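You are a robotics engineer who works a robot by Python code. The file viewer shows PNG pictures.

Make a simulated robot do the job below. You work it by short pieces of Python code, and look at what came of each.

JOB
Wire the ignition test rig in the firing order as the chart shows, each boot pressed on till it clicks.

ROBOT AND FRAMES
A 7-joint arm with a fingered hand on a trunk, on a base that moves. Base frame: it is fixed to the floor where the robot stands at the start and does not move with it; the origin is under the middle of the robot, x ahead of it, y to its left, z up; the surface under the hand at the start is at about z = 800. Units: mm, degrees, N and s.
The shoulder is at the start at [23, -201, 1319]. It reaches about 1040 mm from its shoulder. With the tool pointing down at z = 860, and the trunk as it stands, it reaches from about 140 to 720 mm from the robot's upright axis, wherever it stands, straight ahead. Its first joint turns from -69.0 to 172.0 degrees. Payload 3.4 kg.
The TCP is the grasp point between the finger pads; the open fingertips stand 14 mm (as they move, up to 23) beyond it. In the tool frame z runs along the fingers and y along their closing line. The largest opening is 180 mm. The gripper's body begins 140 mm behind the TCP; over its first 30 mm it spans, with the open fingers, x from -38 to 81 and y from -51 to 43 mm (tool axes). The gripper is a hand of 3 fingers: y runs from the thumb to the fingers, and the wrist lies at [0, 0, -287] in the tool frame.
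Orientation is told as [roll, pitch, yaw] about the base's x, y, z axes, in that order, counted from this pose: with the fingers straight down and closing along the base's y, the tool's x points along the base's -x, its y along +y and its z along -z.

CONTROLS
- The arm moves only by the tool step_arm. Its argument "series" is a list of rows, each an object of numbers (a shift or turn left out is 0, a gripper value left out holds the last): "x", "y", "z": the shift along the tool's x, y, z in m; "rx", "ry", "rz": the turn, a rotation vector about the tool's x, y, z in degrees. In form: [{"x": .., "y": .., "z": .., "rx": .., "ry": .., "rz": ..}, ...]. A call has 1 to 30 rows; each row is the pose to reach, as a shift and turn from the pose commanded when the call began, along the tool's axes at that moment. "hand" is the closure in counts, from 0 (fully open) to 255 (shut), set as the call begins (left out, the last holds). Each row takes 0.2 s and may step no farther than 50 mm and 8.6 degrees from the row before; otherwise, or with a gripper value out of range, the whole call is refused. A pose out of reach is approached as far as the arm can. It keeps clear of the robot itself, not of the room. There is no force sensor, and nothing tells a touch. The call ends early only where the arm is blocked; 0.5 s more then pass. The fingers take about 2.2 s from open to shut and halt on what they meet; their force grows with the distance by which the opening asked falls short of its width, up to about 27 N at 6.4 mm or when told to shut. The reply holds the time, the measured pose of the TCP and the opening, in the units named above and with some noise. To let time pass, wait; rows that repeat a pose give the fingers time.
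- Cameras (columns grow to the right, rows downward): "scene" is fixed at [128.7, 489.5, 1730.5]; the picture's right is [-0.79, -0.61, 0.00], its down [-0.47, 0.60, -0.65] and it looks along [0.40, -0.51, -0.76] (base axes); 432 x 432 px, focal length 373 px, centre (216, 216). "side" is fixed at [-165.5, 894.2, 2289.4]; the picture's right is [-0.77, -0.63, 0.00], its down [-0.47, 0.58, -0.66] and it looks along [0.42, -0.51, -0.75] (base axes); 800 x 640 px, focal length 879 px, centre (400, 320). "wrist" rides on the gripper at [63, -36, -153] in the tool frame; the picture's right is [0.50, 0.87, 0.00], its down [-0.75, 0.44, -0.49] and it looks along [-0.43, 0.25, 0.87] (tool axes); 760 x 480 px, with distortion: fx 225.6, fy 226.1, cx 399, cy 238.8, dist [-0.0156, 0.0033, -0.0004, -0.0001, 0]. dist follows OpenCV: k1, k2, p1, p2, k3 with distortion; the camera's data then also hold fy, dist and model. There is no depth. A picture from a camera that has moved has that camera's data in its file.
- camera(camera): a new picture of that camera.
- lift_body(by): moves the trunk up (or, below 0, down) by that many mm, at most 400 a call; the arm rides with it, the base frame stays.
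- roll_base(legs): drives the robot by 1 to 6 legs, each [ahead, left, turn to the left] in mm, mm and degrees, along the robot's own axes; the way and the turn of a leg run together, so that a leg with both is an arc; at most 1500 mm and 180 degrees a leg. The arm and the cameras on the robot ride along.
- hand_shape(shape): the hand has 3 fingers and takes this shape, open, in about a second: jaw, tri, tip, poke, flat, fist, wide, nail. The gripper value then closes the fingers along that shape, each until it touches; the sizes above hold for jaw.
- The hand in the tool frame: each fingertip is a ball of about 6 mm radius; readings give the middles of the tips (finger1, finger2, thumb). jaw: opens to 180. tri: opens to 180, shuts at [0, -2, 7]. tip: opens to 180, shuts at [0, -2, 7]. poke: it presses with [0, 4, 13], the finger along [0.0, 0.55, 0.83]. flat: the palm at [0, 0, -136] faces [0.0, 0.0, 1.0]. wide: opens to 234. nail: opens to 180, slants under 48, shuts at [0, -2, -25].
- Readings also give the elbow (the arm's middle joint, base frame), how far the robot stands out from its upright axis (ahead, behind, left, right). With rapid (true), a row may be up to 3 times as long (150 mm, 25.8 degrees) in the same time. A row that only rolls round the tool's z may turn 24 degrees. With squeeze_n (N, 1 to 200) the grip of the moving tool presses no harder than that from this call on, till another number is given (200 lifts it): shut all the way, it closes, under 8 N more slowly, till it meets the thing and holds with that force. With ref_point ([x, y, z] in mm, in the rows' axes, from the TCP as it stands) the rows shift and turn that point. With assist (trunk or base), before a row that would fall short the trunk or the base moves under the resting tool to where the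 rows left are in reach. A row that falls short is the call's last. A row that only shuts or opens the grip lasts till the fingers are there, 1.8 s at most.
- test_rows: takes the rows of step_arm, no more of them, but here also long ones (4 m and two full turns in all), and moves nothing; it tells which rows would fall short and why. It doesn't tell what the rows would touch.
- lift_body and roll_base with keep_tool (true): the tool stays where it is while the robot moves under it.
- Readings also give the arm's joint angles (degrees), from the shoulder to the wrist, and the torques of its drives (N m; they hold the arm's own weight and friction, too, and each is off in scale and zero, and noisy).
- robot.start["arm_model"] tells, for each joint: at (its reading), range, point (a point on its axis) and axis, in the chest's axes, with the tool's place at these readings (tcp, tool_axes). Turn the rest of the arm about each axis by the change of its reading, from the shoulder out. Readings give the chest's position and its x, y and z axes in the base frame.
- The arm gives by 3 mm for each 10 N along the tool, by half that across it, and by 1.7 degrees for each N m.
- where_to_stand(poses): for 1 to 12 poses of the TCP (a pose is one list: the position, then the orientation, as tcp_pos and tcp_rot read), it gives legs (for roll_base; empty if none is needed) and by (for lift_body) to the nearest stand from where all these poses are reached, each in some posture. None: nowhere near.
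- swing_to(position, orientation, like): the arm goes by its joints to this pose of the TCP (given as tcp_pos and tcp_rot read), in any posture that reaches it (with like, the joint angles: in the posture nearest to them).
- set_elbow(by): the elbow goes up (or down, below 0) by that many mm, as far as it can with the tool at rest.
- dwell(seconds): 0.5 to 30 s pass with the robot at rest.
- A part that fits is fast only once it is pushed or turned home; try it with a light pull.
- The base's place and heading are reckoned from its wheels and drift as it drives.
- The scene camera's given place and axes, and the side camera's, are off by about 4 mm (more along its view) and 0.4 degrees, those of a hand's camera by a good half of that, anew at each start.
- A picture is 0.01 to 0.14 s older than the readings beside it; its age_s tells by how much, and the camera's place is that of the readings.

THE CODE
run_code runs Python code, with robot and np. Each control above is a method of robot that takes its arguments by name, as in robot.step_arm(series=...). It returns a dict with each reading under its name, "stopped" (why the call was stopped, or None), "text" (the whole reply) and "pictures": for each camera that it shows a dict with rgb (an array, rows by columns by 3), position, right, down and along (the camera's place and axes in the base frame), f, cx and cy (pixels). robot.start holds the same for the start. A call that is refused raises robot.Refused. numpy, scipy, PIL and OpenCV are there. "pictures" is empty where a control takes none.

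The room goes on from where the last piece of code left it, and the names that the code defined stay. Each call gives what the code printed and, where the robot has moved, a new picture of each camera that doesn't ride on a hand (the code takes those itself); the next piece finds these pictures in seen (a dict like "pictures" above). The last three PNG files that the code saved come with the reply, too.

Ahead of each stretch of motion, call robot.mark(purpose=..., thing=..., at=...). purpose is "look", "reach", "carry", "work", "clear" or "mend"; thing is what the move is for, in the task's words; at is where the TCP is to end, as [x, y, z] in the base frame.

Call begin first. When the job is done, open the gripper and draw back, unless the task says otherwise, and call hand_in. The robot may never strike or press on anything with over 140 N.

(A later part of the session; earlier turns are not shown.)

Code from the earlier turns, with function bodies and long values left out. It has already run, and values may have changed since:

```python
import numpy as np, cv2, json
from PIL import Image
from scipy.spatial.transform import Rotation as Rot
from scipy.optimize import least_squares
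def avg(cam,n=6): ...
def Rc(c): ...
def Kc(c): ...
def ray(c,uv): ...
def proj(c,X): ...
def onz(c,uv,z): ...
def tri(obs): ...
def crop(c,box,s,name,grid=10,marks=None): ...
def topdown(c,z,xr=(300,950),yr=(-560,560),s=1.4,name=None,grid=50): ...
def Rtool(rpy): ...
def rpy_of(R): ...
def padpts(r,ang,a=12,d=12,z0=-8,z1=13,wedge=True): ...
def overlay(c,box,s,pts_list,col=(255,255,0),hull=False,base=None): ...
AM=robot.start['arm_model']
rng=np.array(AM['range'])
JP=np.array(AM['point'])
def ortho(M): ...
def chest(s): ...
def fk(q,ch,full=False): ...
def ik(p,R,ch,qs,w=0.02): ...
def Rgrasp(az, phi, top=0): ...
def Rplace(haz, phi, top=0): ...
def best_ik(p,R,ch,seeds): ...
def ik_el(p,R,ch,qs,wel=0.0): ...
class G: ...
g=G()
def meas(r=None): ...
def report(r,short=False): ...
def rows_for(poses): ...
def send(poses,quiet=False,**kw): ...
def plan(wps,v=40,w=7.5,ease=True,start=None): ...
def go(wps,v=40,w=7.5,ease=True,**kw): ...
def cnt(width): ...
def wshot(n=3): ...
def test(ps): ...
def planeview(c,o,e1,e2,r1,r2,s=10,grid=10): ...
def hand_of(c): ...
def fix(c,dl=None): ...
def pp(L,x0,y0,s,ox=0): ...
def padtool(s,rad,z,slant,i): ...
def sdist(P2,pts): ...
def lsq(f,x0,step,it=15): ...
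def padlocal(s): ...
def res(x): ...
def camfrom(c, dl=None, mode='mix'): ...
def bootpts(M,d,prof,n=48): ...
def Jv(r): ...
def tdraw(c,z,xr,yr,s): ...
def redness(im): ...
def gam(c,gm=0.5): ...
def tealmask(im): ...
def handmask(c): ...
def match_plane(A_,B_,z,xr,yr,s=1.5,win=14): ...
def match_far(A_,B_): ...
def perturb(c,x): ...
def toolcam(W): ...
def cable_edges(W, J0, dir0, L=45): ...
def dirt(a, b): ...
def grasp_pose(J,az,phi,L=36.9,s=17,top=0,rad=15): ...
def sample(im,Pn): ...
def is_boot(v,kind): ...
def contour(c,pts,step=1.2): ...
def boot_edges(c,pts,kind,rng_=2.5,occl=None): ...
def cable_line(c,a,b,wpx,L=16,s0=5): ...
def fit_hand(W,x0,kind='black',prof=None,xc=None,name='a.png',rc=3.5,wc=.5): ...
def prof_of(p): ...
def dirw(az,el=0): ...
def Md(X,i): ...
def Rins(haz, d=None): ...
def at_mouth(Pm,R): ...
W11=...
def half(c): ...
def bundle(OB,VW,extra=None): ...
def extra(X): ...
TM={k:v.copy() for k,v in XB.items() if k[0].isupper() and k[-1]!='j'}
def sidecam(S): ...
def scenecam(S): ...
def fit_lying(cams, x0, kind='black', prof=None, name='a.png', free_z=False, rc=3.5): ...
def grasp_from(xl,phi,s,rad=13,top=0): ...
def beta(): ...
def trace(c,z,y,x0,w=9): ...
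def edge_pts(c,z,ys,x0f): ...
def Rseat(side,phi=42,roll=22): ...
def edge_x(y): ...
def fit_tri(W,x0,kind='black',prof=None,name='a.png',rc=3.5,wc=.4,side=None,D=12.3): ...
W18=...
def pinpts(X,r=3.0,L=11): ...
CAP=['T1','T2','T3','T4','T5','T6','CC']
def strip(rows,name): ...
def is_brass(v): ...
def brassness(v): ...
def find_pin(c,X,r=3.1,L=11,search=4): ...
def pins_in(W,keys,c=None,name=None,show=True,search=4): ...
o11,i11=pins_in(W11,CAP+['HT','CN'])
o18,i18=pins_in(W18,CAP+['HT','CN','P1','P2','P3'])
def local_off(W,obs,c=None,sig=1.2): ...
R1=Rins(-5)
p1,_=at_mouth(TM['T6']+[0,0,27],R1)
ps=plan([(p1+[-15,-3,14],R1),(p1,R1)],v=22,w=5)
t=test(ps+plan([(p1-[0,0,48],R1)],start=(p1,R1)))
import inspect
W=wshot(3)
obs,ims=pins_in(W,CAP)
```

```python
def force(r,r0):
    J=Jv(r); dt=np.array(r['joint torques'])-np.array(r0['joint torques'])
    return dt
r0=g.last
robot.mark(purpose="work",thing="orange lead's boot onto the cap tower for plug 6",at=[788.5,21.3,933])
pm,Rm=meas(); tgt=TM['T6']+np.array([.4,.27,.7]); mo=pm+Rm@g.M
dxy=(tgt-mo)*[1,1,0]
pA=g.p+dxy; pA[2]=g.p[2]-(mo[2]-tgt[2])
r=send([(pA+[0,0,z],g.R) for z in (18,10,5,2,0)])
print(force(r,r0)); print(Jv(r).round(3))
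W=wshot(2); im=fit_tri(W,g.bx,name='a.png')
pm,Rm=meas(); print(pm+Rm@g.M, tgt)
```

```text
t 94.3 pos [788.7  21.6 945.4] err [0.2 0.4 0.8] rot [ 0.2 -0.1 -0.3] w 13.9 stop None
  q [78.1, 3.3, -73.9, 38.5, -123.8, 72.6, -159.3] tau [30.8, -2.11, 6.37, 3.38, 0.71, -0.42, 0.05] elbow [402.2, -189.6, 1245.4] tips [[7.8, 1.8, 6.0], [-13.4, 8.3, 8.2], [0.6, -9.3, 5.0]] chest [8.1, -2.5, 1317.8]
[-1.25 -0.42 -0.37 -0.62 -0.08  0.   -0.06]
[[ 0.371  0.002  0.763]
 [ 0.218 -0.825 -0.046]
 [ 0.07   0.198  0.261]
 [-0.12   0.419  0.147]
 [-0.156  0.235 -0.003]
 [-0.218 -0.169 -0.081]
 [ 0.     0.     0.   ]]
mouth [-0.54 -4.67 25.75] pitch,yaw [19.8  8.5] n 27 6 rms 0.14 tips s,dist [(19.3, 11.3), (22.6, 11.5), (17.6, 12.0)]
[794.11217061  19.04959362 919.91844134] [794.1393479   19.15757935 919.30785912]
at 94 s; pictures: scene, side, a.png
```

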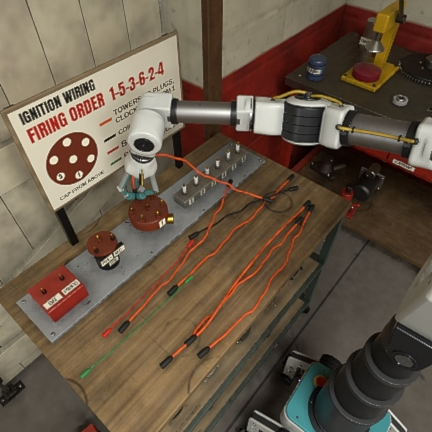

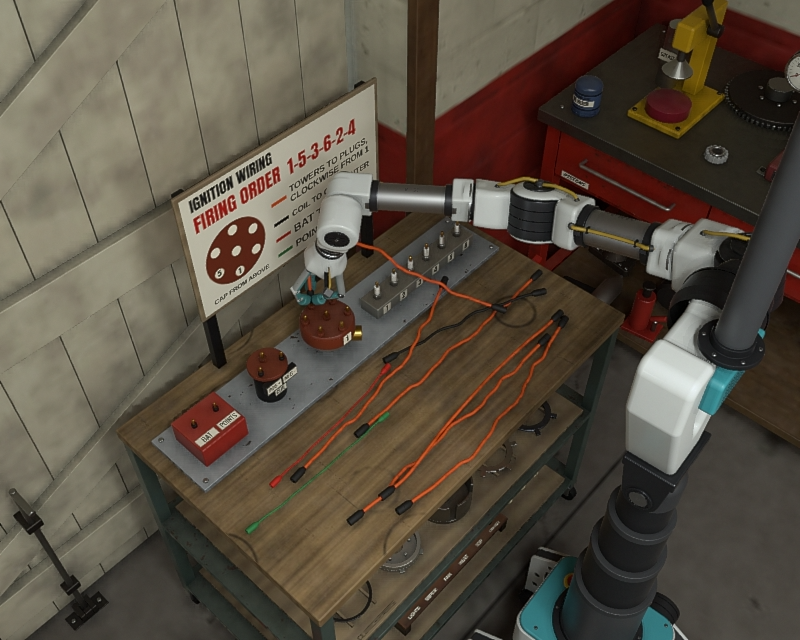

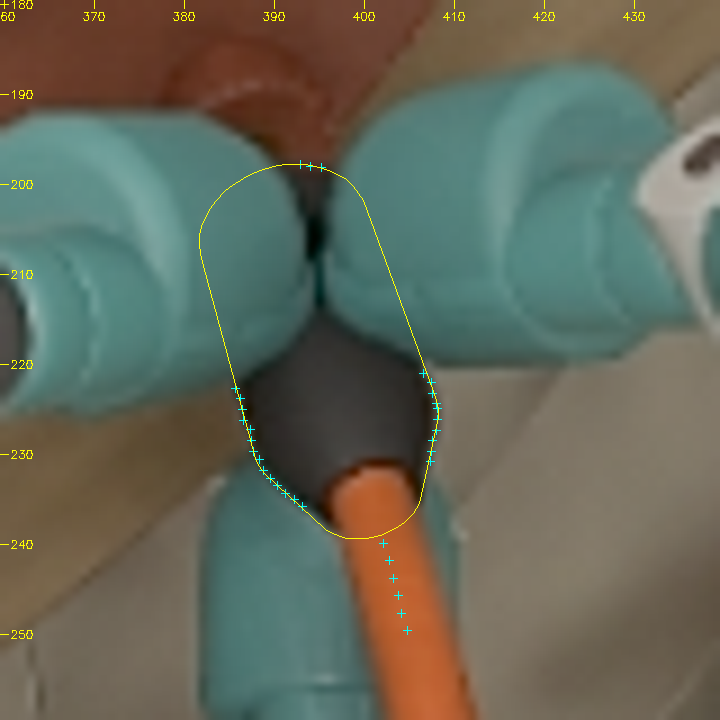

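```python
r0=g.last; J=Jv(r0)
def fz(r,r0):
    J=Jv(r); dt=np.array(r['joint torques'])-np.array(r0['joint torques'])
    w=np.array([1/.4,1/.4,1/.2,1/.2,1/.1,1/.05,0])
    F=-np.linalg.lstsq(J*w[:,None],dt*w,rcond=None)[0]
    return F
for dz in (4,8,11):
    r=send([(pA-[0,0,dz-2],g.R),(pA-[0,0,dz],g.R)],quiet=True); pm,Rm=meas()
    print(dz,'err',(pm-g.p).round(1),'F',fz(r,r0).round(1),'tau',r['joint torques'],r['fingertips'],r['t'])
    if fz(r,r0)[2]>9: break
W=wshot(2); im=fit_tri(W,g.bx,name='a.png')
pm,Rm=meas(); print(pm+Rm@g.M, tgt)
```

```text
4 err [-0.8  1.2  2.1] F [ 0.2 -1.   3.1] tau [28.16, -3.26, 5.95, 3.29, 0.9, -0.29, 0.05] [[6.7, 1.9, 5.6], [-12.9, 7.6, 7.9], [0.2, -7.3, 4.2]] 95.3
8 err [-0.2  1.2  1.8] F [-0.4 -0.4  3.5] tau [27.93, -2.43, 5.79, 3.01, 0.64, -0.27, 0.05] [[6.7, 1.9, 5.6], [-12.9, 7.6, 7.9], [0.4, -8.0, 4.3]] 96.0
11 err [-0.7  1.   4.1] F [-1.6 -1.5  6.8] tau [26.01, -3.02, 5.16, 2.94, 0.72, -0.45, 0.03] [[6.7, 1.9, 5.6], [-12.8, 8.0, 8.5], [0.4, -8.0, 4.3]] 96.8
mouth [-1.72 -4.06 24.81] pitch,yaw [20.6  5.6] n 26 6 rms 0.16 tips s,dist [(19.2, 10.4), (20.5, 10.7), (17.5, 11.6)]
[793.8652303   18.69984672 913.48986529] [794.1393479   19.15757935 919.30785912]
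at 97 s; pictures: scene, side, a.png
```

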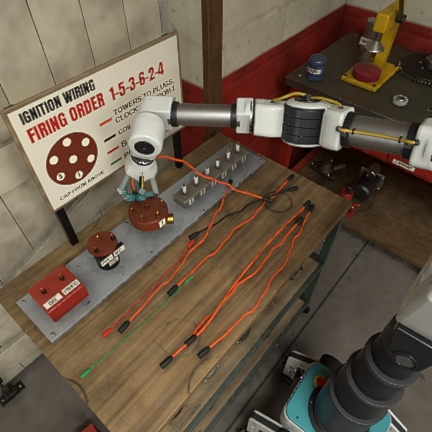

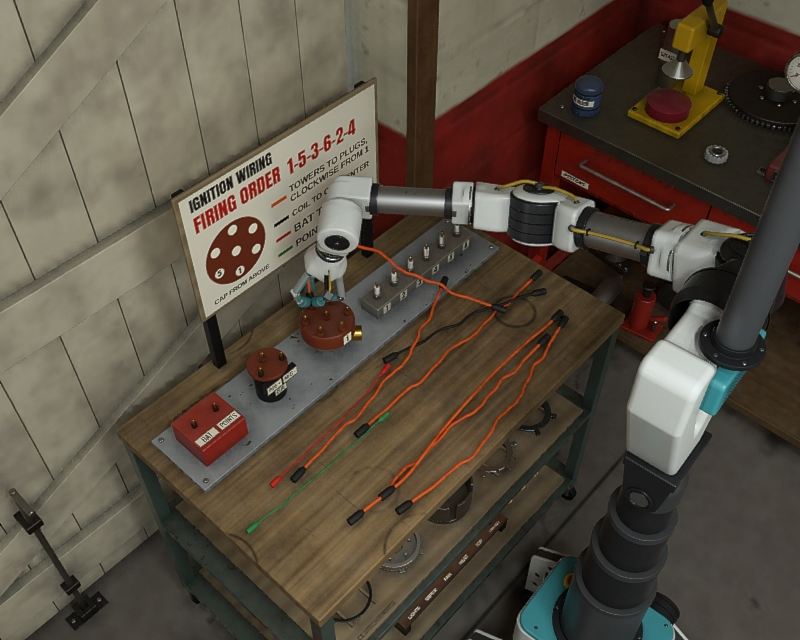

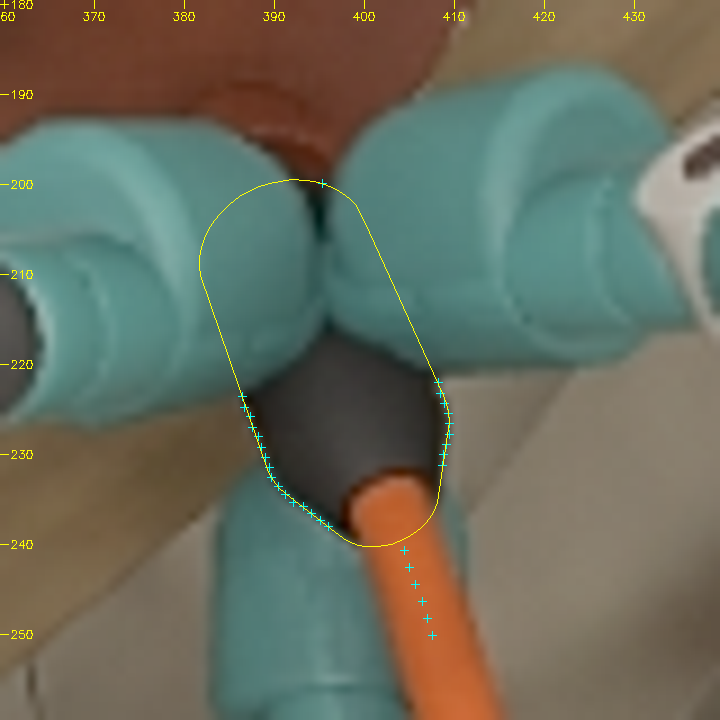

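```python
for dz in (13.5,16,18.5,21):
    r=send([(pA-[0,0,dz],g.R)],quiet=True); pm,Rm=meas()
    W=wshot(2); im=fit_tri(W,g.bx,name='a.png')
    print(dz,'err',(pm-g.p).round(1),'F',fz(r,r0).round(1),'tau',r['joint torques'],r['fingertips'],r['t'],'mouth',(pm+Rm@g.M-tgt).round(1))
    if fz(r,r0)[2]>17: break
```

```text
mouth [-1.55 -3.94 24.52] pitch,yaw [20.6  6.1] n 26 6 rms 0.15 tips s,dist [(18.8, 10.4), (22.2, 10.4), (17.6, 10.7)]
13.5 err [-0.1  2.   6.2] F [-1.2 -1.6  8.7] tau [23.93, -2.11, 4.82, 3.11, 0.84, -0.24, 0.12] [[6.7, 1.9, 5.6], [-12.7, 8.6, 6.6], [0.0, -7.2, 4.2]] 97.3 mouth [ 0.3  0.7 -5.9]
mouth [-1.13 -4.27 24.  ] pitch,yaw [22.1  7.3] n 25 6 rms 0.14 tips s,dist [(18.2, 10.3), (22.3, 10.3), (17.0, 10.7)]
16 err [0.1 1.9 7.5] F [-1.5 -2.  11.9] tau [21.49, -2.57, 4.28, 2.53, 0.89, -0.09, 0.11] [[6.7, 1.9, 5.6], [-12.7, 8.6, 6.6], [0.0, -7.2, 4.2]] 97.8 mouth [-0.1  1.  -6.8]
mouth [-2.74 -2.93 25.28] pitch,yaw [19.1  4.8] n 26 6 rms 0.13 tips s,dist [(19.3, 11.2), (21.3, 11.3), (18.2, 11.7)]
18.5 err [0.5 0.1 6. ] F [-1.2 -2.3  9.3] tau [23.72, -3.07, 4.71, 3.24, 0.93, -0.3, 0.12] [[6.7, 1.9, 5.6], [-14.2, 9.2, 7.9], [0.0, -7.2, 4.2]] 98.5 mouth [  2.3  -2.1 -11.3]
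mouth [-1.71 -4.02 24.85] pitch,yaw [22.   7.4] n 28 6 rms 0.13 tips s,dist [(18.8, 11.0), (23.0, 11.1), (17.6, 11.4)]
21 err [0.5 0.1 8.3] F [-2.  -2.7 11.4] tau [22.27, -3.83, 4.62, 2.64, 0.93, -0.36, 0.03] [[6.7, 1.9, 5.6], [-14.2, 9.2, 6.9], [0.0, -7.2, 4.2]] 98.8 mouth [  1.   -1.4 -11.6]
at 99 s; pictures: scene, side, a.png
```

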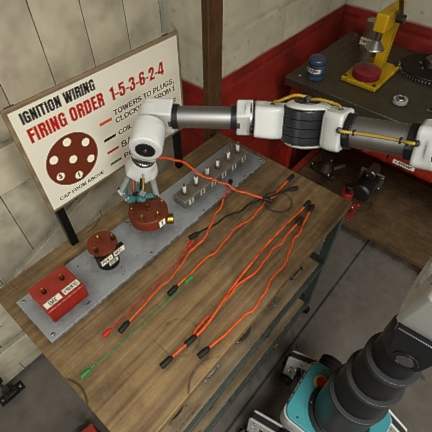

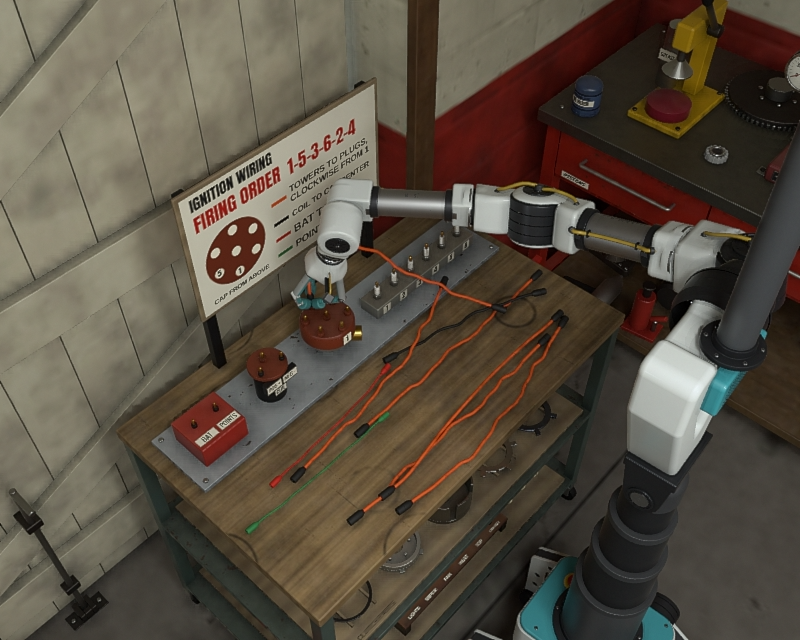

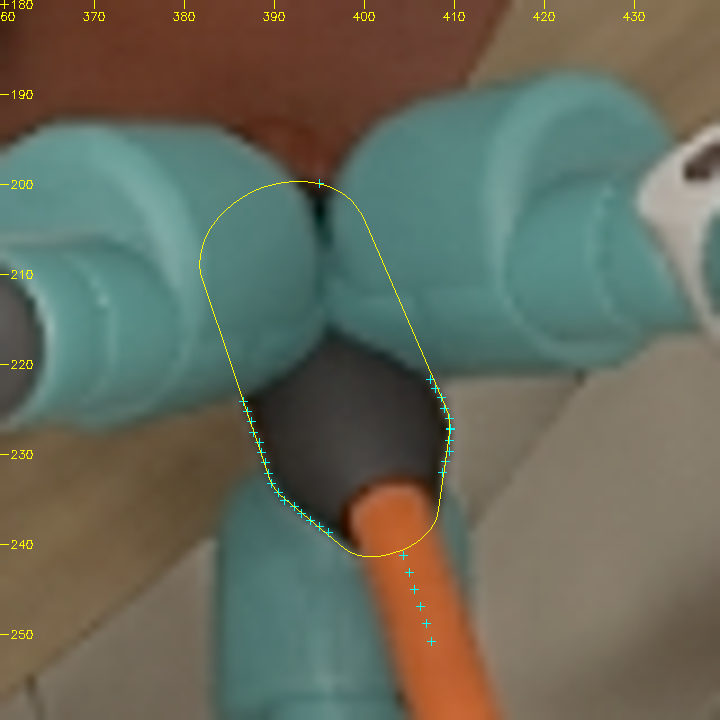

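```python
for rows in ((24,),(17,11,8)):
    r=send([(pA-[0,0,dz],g.R) for dz in rows],quiet=True); pm,Rm=meas()
    W=wshot(2); im=fit_tri(W,g.bx,name='a.png')
    print(rows,'err',(pm-g.p).round(1),'F',fz(r,r0).round(1),'tau',r['joint torques'],r['fingertips'],r['t'],'mouth',(pm+Rm@g.M-tgt).round(1))
Image.fromarray(W['rgb']).resize((1520,960),Image.BICUBIC).save('w.png')
```

```text
mouth [-2.13 -3.17 24.16] pitch,yaw [20.  6.] n 26 6 rms 0.13 tips s,dist [(18.0, 11.5), (21.6, 11.4), (17.1, 11.3)]
(24,) err [-0.5  0.7 11.8] F [-2.4 -2.4 16. ] tau [18.48, -1.87, 3.41, 2.33, 0.79, -0.01, 0.11] [[7.4, 2.9, 6.0], [-14.2, 9.2, 6.9], [0.0, -7.2, 4.2]] 99.3 mouth [  0.6  -0.9 -10.1]
mouth [-0.69 -5.04 25.64] pitch,yaw [21.1  8.8] n 26 6 rms 0.12 tips s,dist [(19.7, 11.3), (23.1, 11.3), (17.9, 11.4)]
(17, 11, 8) err [ 0.6  1.  -2.4] F [-0.1  1.3 -8. ] tau [37.49, -1.32, 7.55, 4.18, 0.4, -0.86, 0.09] [[7.4, 1.5, 5.4], [-14.1, 7.6, 7.7], [0.9, -8.3, 4.7]] 100.1 mouth [ -0.1   0.2 -10.6]
at 100 s; pictures: scene, side, a.png, w.png
```

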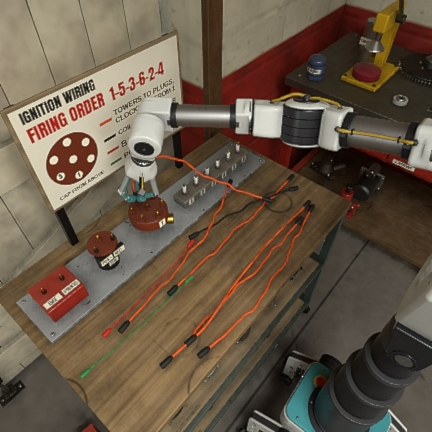

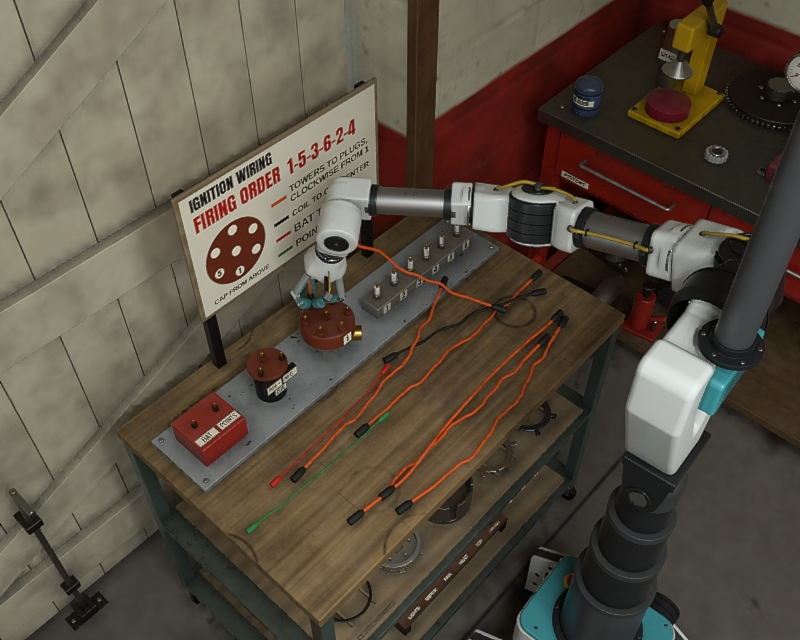

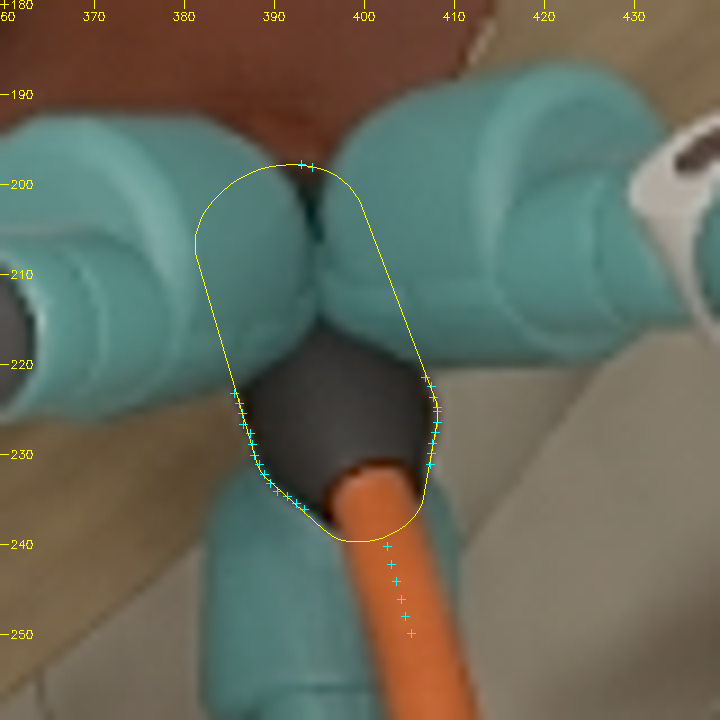

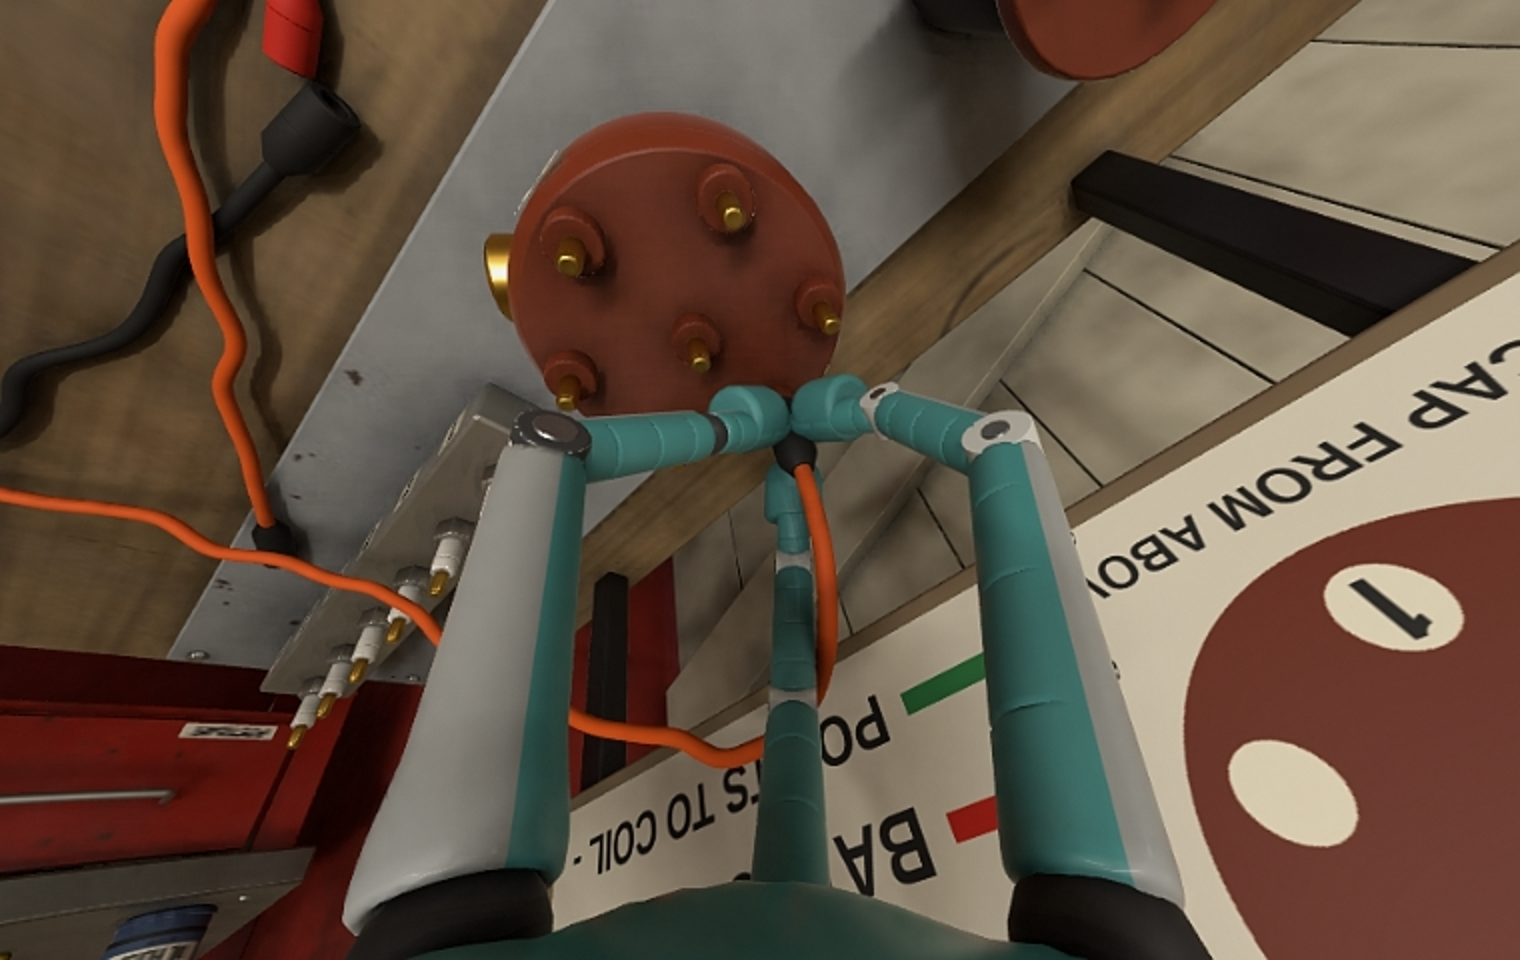

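```python
p0=pA-[0,0,11]; R0=g.R
robot.mark(purpose="clear",thing="orange lead's boot on the cap tower for plug 6",at=list((p0+[-25,0,120]).round()))
send([(p0,R0),(p0,R0)],hand=cnt(36),squeeze_n=8,quiet=True)
zt=R0[:,2]
r=go([(p0+[-3,0,25],R0),(p0+[-12,0,70],R0),(p0+[-25,0,120],R0)],v=28)
W20=wshot(3); Image.fromarray(W20['rgb']).resize((1520,960),Image.BICUBIC).save('w.png')
S=avg('side',4); crop(S,(280,200,600,420),4,'s.png',grid=20)
```

```text
t 103.7 pos [ 763.6   21.5 1054.5] err [0.1 0.3 0.9] rot [ 12.4 -19.7 -73.8] w 36.9 stop None
  q [84.4, 7.8, -71.4, 51.0, -121.8, 84.5, -155.0] tau [32.17, -1.5, 8.06, 3.15, 0.94, -0.22, 0.08] elbow [405.8, -225.7, 1289.7] tips [[20.9, 11.5, 7.4], [-20.5, 12.0, 6.4], [0.4, -25.5, 6.9]] chest [7.4, -2.4, 1319.9]
at 105 s; pictures: scene, side, w.png, s.png
```

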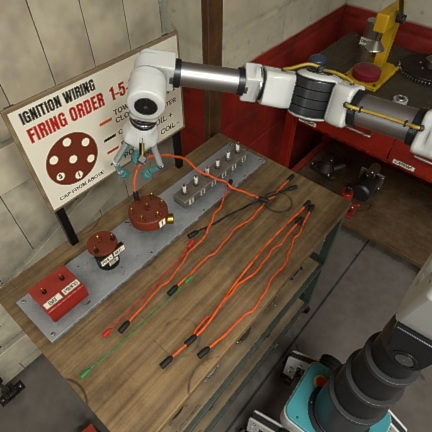

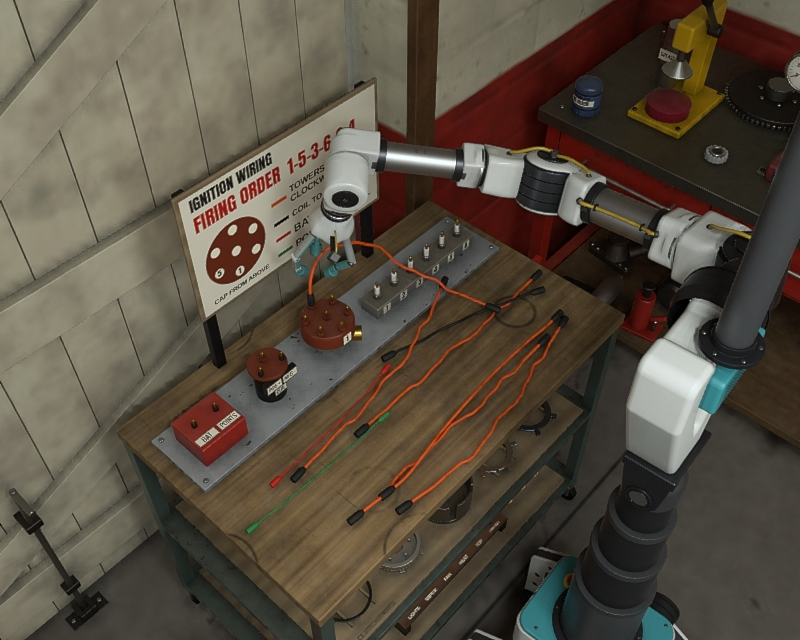

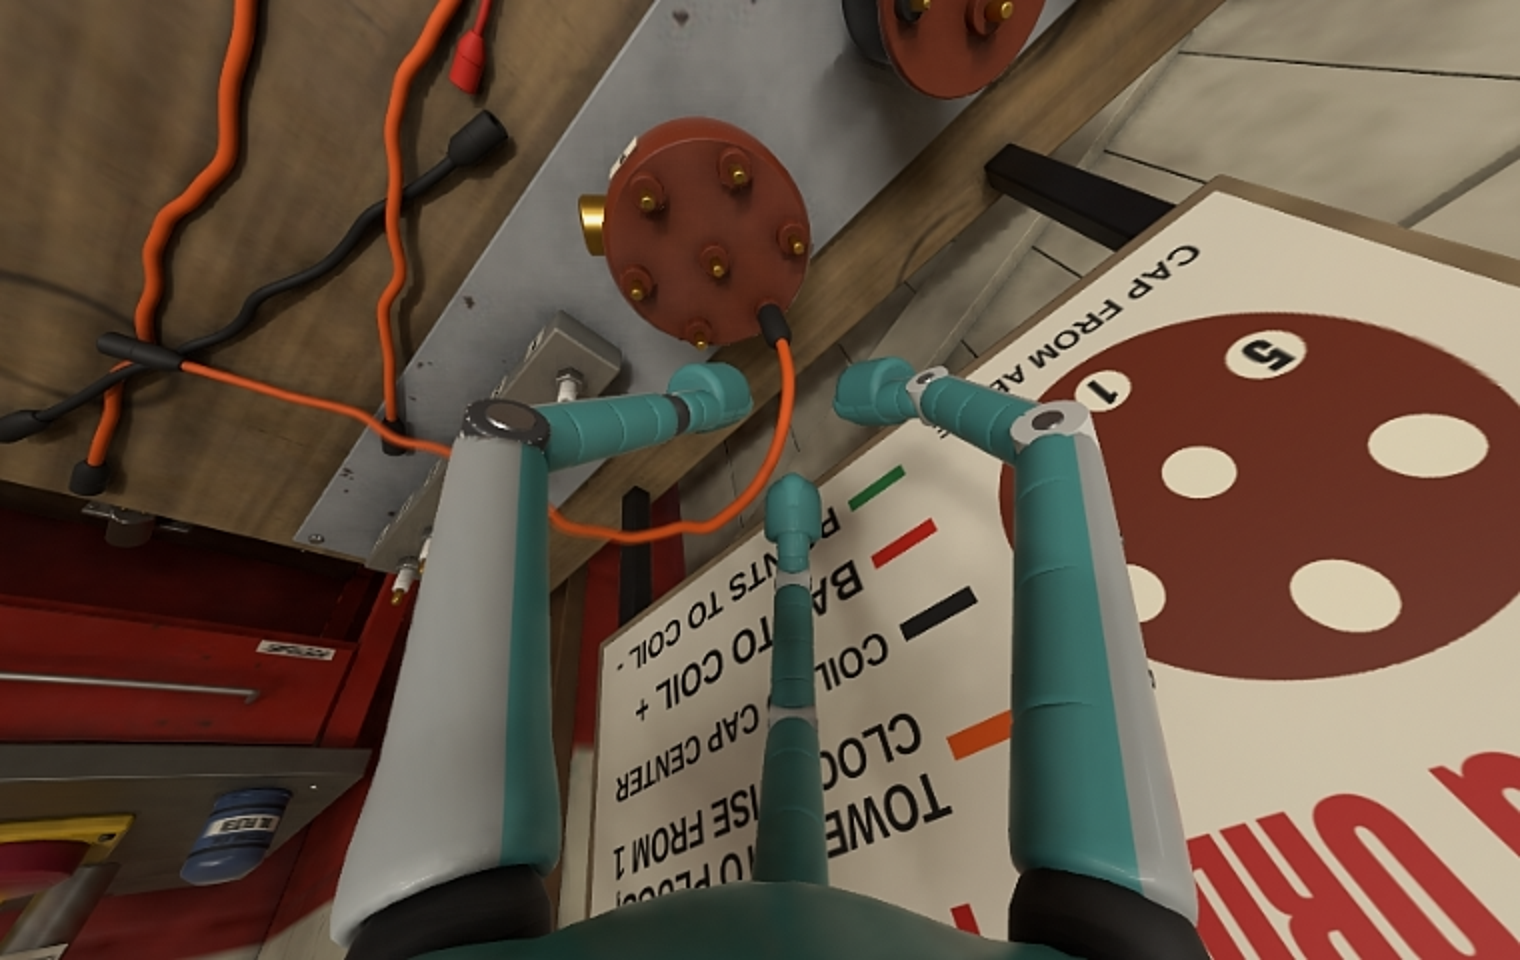

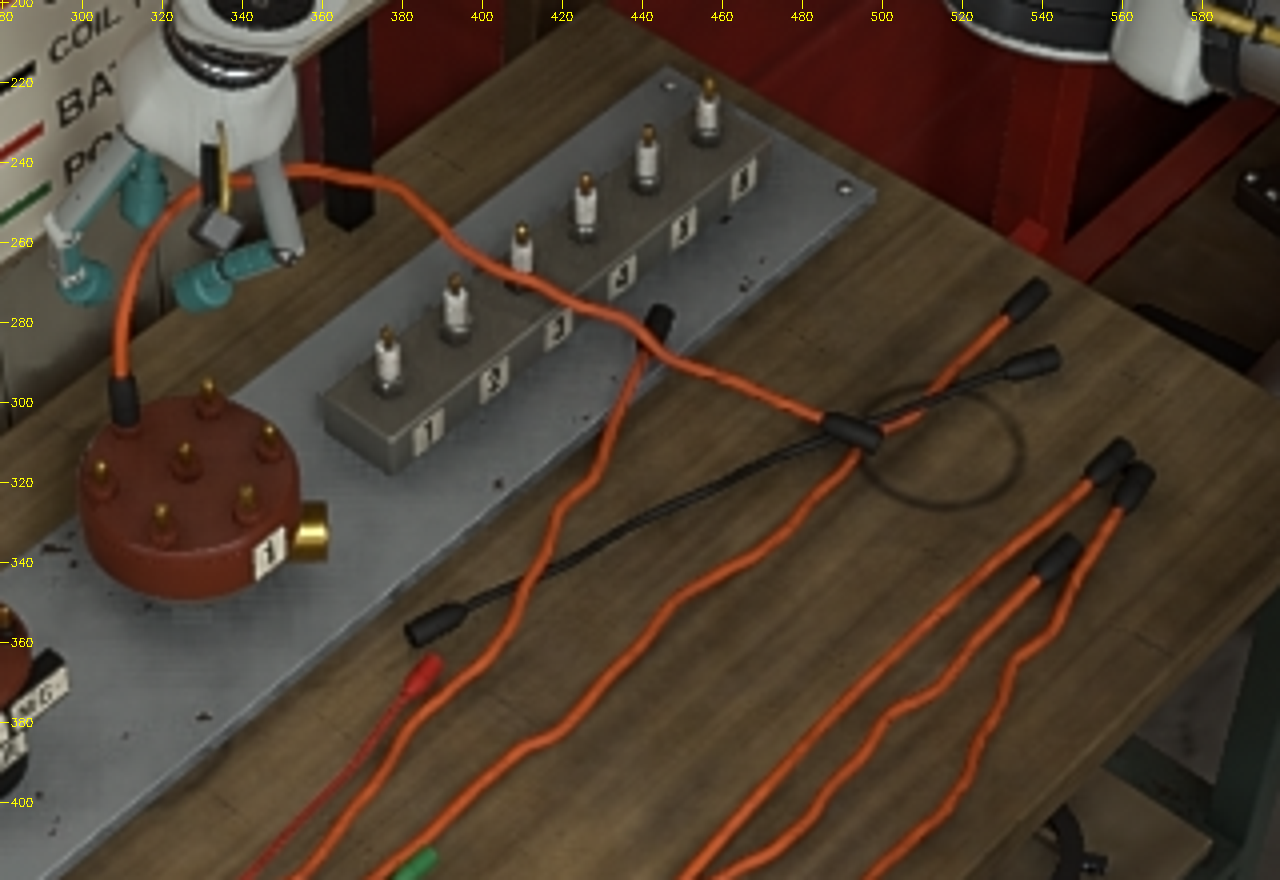

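```python
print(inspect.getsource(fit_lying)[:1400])
Cc=avg('scene',6); cs=sidecam(S); cc=scenecam(Cc); cw=camfrom(W20)
m_,e=tri([(cs,(499,309.5)),(cw,(51,172))]); t_,e2=tri([(cs,(486,305)),(cw,(90,181))]); print(m_,e,t_,e2, np.linalg.norm(m_-t_))
def orange(c):
    im=c['rgb'].astype(float); return (im[...,0]>110)&(im[...,0]>1.75*im[...,1])&(im[...,1]>1.35*im[...,2])&(im[...,1]>.27*im[...,0])
# cable trace: manual side points, intersect with the wrist mask
from scipy.ndimage import distance_transform_edt as edt
Dw=edt(~orange(cw)); Dc=edt(~orange(cc))
for uv in [(310,290),(311,275),(316,260),(325,248),(345,243),(360,243),(378,247),(392,259),(405,267),(420,274),(436,281),(450,290),(465,296),(482,303)]:
    o,d=ray(cs,uv); zs=np.arange(805,1120,2.); P=o+d*((zs-o[2])/d[2])[:,None]
    a=proj(cw,P); b=proj(cc,P); ok=(a[:,0]>0)&(a[:,0]<759)&(a[:,1]>0)&(a[:,1]<479)
    sc=np.where(ok,Dw[np.clip(a[:,1].round().astype(int),0,479),np.clip(a[:,0].round().astype(int),0,759)],9)+Dc[np.clip(b[:,1].round().astype(int),0,431),np.clip(b[:,0].round().astype(int),0,431)]
    k=np.where(sc<=sc.min()+.01)[0]; print(uv,sc.min().round(1),P[k[0]].round(),P[k[-1]].round())
pm,Rm=meas(); print([ (pm+Rm@np.array(t)).round() for t in g.last['fingertips']])
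```

```text
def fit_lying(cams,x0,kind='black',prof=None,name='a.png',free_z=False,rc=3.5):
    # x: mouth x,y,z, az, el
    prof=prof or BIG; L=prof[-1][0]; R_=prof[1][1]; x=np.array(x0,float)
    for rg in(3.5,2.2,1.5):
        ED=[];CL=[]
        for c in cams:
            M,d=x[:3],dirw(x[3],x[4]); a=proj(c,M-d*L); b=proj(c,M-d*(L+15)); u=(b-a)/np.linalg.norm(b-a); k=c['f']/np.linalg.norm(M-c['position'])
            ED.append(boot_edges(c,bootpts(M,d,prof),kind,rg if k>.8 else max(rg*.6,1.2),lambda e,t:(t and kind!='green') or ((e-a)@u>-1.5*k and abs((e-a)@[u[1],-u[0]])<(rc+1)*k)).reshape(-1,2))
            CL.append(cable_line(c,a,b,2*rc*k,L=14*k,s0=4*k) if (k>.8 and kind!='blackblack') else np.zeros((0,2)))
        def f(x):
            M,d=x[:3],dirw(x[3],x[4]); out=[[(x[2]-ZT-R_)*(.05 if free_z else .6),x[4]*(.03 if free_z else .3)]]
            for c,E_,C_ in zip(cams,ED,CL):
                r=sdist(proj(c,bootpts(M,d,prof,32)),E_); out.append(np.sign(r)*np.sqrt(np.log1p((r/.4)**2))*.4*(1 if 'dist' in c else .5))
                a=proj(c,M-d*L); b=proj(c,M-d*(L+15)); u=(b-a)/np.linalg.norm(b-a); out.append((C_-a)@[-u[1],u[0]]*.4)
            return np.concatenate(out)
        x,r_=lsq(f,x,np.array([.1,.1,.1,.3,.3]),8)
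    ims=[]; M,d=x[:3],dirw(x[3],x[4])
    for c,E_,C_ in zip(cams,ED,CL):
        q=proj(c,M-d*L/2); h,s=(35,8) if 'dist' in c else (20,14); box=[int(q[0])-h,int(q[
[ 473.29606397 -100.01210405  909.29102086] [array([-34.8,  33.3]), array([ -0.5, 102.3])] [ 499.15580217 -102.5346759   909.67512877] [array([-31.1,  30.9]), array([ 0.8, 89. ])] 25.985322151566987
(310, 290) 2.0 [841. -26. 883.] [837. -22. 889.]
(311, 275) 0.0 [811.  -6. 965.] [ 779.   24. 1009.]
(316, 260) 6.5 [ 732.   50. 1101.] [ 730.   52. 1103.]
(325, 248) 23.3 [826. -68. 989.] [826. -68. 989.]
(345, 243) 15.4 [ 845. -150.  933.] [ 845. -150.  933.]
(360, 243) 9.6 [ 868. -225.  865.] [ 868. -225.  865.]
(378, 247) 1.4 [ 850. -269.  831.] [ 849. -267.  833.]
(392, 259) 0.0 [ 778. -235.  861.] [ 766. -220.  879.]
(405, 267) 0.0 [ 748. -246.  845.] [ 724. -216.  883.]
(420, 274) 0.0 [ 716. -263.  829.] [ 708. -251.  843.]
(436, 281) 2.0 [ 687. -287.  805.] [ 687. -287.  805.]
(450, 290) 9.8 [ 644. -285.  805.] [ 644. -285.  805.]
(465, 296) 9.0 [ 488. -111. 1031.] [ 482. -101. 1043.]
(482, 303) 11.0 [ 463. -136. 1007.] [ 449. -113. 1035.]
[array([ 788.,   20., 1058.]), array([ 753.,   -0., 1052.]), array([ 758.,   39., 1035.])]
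at 105 s; pictures: none, as the robot has not moved
```

```python
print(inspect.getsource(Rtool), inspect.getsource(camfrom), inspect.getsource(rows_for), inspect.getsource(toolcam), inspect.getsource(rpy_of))
R0=np.diag([-1.,1,-1])
import types
used=set()
for k,f in list(globals().items()):
    if isinstance(f,types.FunctionType) and f.__globals__ is globals():
        def names(co):
            s=set(co.co_names)
            for c_ in co.co_consts:
                if isinstance(c_,types.CodeType): s|=names(c_)
            return s
        used|={n for n in names(f.__code__) if n in globals() and not isinstance(globals()[n],(types.FunctionType,types.ModuleType,type))}
print(sorted(used))
report(g.last,True)
W20['tp'],W20['tR']=meas(); cw=camfrom(W20)
m_,e=tri([(cs,(499,309.5)),(cw,(51,172))]); t_,e2=tri([(cs,(486,305)),(cw,(90,181))]); print(m_,e,t_,e2, np.linalg.norm(m_-t_))
for uv in [(310,290),(311,275),(316,260),(325,248),(345,243),(360,243),(378,247),(392,259),(405,267),(420,274),(436,281),(450,290),(465,296),(482,303)]:
    o,d=ray(cs,uv); zs=np.arange(805,1120,2.); P=o+d*((zs-o[2])/d[2])[:,None]
    a=proj(cw,P); b=proj(cc,P); ok=(a[:,0]>0)&(a[:,0]<759)&(a[:,1]>0)&(a[:,1]<479)
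    sc=np.where(ok,Dw[np.clip(a[:,1].round().astype(int),0,479),np.clip(a[:,0].round().astype(int),0,759)],9)+Dc[np.clip(b[:,1].round().astype(int),0,431),np.clip(b[:,0].round().astype(int),0,431)]
    k=np.where(sc<=sc.min()+.01)[0]; print(uv,sc.min().round(1),P[k[0]].round(),P[k[-1]].round())
pm,Rm=meas(); print([ (pm+Rm@np.array(t)).round() for t in g.last['fingertips']])
```

```text
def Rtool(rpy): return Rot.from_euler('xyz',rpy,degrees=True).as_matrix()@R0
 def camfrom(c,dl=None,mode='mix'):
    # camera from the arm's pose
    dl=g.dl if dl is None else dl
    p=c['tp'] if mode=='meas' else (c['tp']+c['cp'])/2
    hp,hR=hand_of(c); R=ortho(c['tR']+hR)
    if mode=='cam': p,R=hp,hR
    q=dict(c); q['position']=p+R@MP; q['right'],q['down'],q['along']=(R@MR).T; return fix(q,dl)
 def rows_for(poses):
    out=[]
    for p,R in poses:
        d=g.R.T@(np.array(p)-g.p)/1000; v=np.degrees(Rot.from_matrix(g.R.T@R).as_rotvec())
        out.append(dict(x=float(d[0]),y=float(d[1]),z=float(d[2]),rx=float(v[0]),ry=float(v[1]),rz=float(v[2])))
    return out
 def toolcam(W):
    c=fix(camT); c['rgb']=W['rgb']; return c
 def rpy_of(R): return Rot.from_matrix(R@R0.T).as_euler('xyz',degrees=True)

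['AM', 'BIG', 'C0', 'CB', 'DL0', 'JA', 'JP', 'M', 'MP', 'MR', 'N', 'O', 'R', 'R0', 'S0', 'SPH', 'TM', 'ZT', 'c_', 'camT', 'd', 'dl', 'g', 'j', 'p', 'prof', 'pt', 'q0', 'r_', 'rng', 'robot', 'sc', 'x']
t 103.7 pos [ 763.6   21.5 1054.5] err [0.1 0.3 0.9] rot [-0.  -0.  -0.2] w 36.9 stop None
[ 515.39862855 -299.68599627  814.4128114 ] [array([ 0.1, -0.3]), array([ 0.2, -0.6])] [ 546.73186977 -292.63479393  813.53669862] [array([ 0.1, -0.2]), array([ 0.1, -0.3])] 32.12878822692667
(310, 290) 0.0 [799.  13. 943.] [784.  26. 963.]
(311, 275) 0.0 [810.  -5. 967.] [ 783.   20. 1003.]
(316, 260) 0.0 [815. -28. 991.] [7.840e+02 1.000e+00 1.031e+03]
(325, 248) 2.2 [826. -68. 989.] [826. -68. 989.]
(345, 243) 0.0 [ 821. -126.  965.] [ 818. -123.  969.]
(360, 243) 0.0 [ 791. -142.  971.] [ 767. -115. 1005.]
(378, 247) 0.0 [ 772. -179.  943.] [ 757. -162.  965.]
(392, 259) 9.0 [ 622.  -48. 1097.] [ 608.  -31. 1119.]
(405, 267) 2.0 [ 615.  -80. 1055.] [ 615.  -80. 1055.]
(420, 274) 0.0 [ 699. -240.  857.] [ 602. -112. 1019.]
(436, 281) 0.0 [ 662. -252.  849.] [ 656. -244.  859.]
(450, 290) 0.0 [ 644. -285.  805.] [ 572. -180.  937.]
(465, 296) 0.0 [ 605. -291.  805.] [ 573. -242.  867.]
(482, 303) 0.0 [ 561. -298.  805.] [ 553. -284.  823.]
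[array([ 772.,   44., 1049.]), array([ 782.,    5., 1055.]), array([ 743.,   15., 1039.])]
at 105 s; pictures: none, as the robot has not moved
```

```python
xl=fit_lying([cw,cs,cc],[514,-300,814,-167,0],free_z=True)
print(rng, np.array(JP).round(), AM['tcp'])
ch=chest(g.last); qn=np.array(g.last['joint angles'])
def best_ik(p,R,ch,n=14,seed=0):
    rs=np.random.RandomState(seed); out=[]
    for i in range(n):
        qs=qn if i==0 else rng[:,0]+(rng[:,1]-rng[:,0])*rs.uniform(.15,.85,7)
        q,e=ik(p,R,ch,qs,w=0.005)
        if e<1.5: out.append(q)
    return out
for phi in (35,40,45,50):
  for top in (0,):
    xy,Rg=grasp_from(xl,phi,19,top=top); pg=np.r_[xy,822]
    for name,sh in (('now',(0,0,0)),('up',(0,0,110)),('up+left',(0,300,110)),('up+left+fwd',(50,300,110))):
        qs=best_ik(pg,Rg,(ch[0]+sh,ch[1]),6)
        print(phi,name,[q.round() for q in qs[:3]])
topdown(cw,810,(420,760),(-480,-100),2.5,'t.png')
```

```text
mouth [ 515.2 -301.2  810.7] az,el [-170.1   -3.4] tail [ 549.9 -295.1  812.7] [51, 19, 15]
[[ -66.  170.]
 [ -23.  147.]
 [-147.  147.]
 [   2.  144.]
 [-164.  164.]
 [-115.  115.]
 [-172.  172.]] [[  17. -120.    1.]
 [  17. -195.    2.]
 [  53. -280.   71.]
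 [ 166. -469.  229.]
 [ 263. -413.  192.]
 [ 371. -214.   84.]
 [ 371. -215.   29.]] [373.9, -216.6, -203.4]
35 now []
35 up []
35 up+left []
35 up+left+fwd []
40 now []
40 up []
40 up+left []
40 up+left+fwd []
45 now []
45 up []
45 up+left []
45 up+left+fwd []
50 now [array([  70.,   17.,  -94.,   36.,   93., -107.,    9.]), array([ 75.,  -4., 112.,  31.,  55.,  98., 146.])]
50 up []
50 up+left []
50 up+left+fwd []
at 105 s; pictures: a.png, t.png
```

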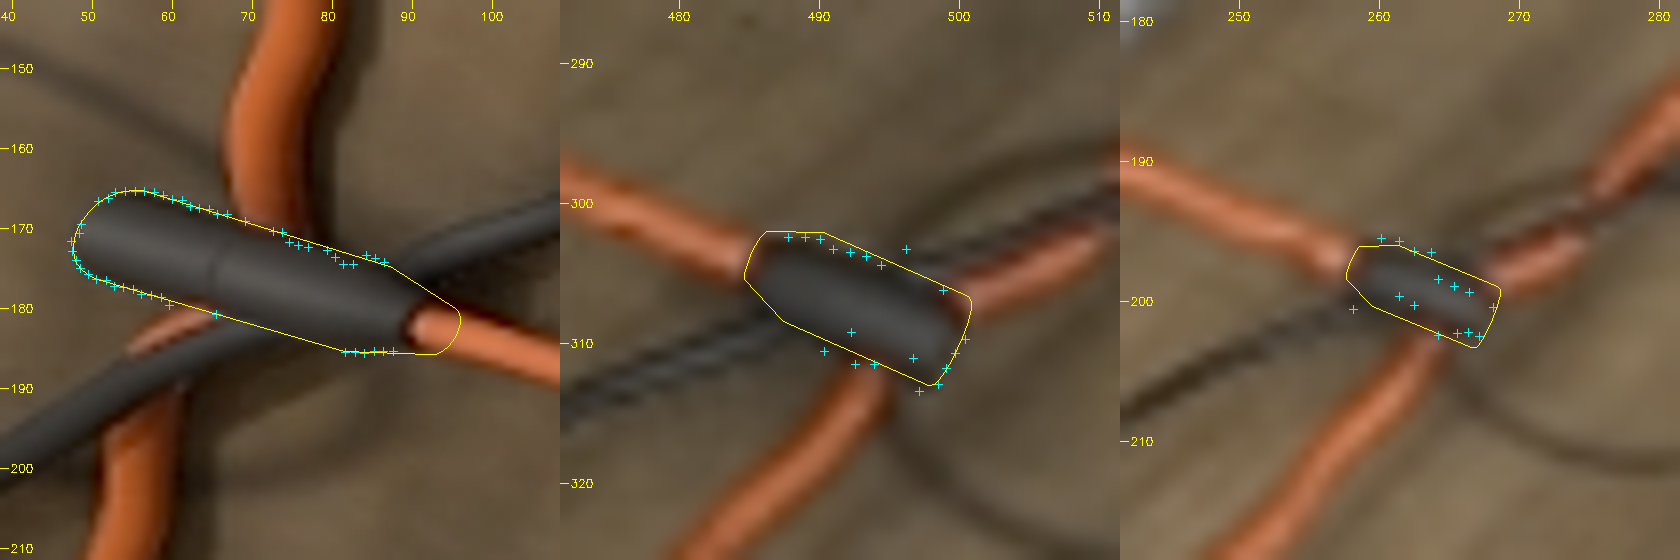

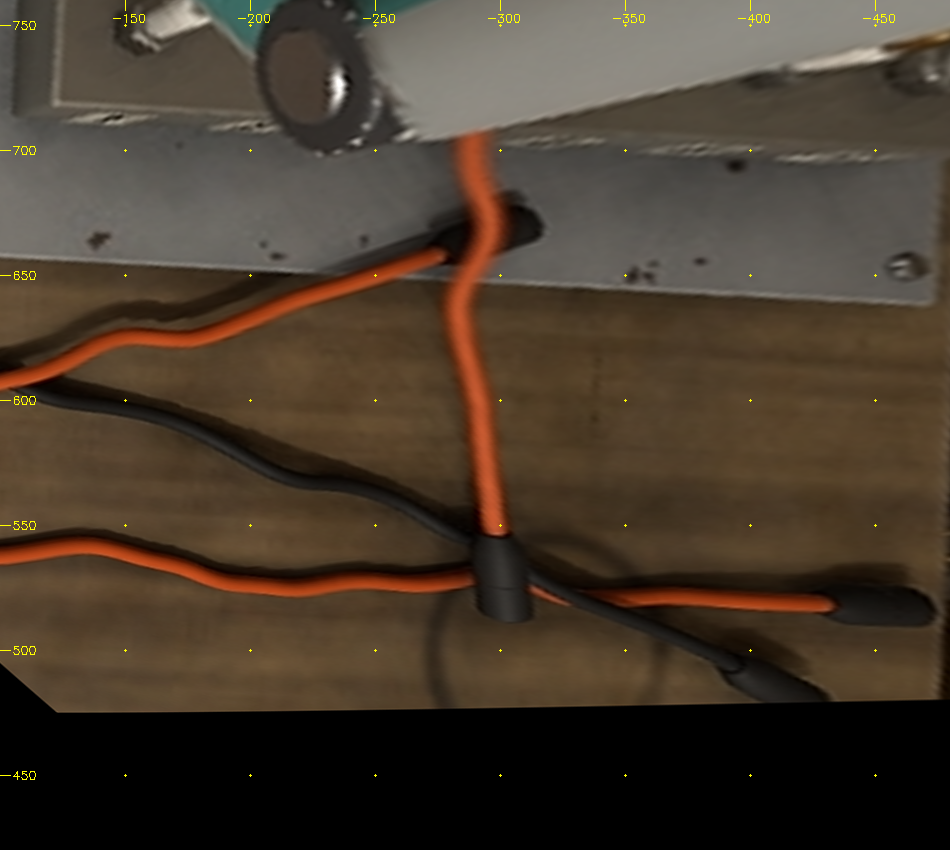

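```python
RZ=lambda a: Rot.from_euler('z',a,degrees=True).as_matrix()
def chain(wps,v=45,w=8,maxang=60):
    return plan(wps,v,w)
def ikpath(ps,q=None,ch=None):
    q=np.array(g.last['joint angles']) if q is None else q; ch=ch or chest(g.last); out=[]
    for p_,R_ in ps:
        q,e=ik(p_,R_,ch,q); out.append(np.r_[q,e])
    return np.array(out)
def blend(Ra,Rb,u,roll):
    # swing the tool's z from Ra to Rb and roll about it the way whose sign/size is nearest to 'roll'
    za,zb=Ra[:,2],Rb[:,2]; ax=np.cross(za,zb); an=np.arctan2(np.linalg.norm(ax),za@zb); ax=ax/max(np.linalg.norm(ax),1e-9)
    Rs_=Rot.from_rotvec(ax*an).as_matrix()@Ra; t=np.degrees(Rot.from_matrix(Rs_.T@Rb).as_rotvec()[2]); t+=360*round((roll-t)/360)
    us,ur=(u,u) if np.isscalar(u) else u
    return Rot.from_rotvec(ax*an*us).as_matrix()@Ra@RZ(t*ur)
xl=np.array([515.3,-300.3,813.5,-169,0.])
xy,Rg=grasp_from(xl,50,20,top=1); ph=np.r_[xy,824]+[0,0,38]
Ra=g.R
wps=[((735,5,1085),blend(Ra,Rg,(.05,.06),220)),((670,-60,1080),blend(Ra,Rg,(.2,.28),220)),((600,-160,1030),blend(Ra,Rg,(.45,.56),220)),((550,-250,950),blend(Ra,Rg,(.75,.84),220)),(ph+[0,3,25],blend(Ra,Rg,(.97,1),220)),(ph,Rg)]
ps=plan(wps,40,8); print(len(ps)); test(ps); print(ikpath(ps[::3]+[ps[-1],(ph-[0,0,40],Rg)]).round())
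```

```text
34
would fall short: row 22, 23, 24, 25, 26, 27, 28, 29, 30 (row 22: joint 7 at its end (1 is at the shoulder); short by 6.0 mm and 149.0 degrees; another posture of the arm reaches the last pose; with assist the robot looks for a place from which the rows are in reach)
fingertips at the last pose, as now bent (base frame): [[512.0, -301.0, 873.0], [535.0, -275.0, 850.0], [543.0, -316.0, 850.0]]
[[  85.    9.  -71.   53. -121.   86. -152.    0.]
 [  85.   14.  -68.   60. -120.   95. -127.    0.]
 [  83.   17.  -65.   65. -119.  100. -104.    0.]
 [  80.   20.  -62.   68. -118.  105.  -82.    0.]
 [  78.   23.  -60.   70. -118.  110.  -60.    0.]
 [  75.   26.  -58.   71. -116.  113.  -39.    0.]
 [  74.   30.  -61.   70. -112.  113.  -18.    0.]
 [  75.   32.  -68.   67. -108.  113.    2.    0.]
 [  74.   33.  -72.   61. -105.  113.   21.    0.]
 [  73.   32.  -76.   54. -102.  113.   38.    0.]
 [  74.   28.  -84.   40.  -99.  113.   51.    0.]
 [  72.   18.  -86.   17. -102.  111.   48.    0.]
 [  72.   18.  -86.   17. -102.  111.   48.    0.]
 [  67.   11.  -28.    7. -162.  110.   40.    3.]]
at 105 s; pictures: scene, side
```

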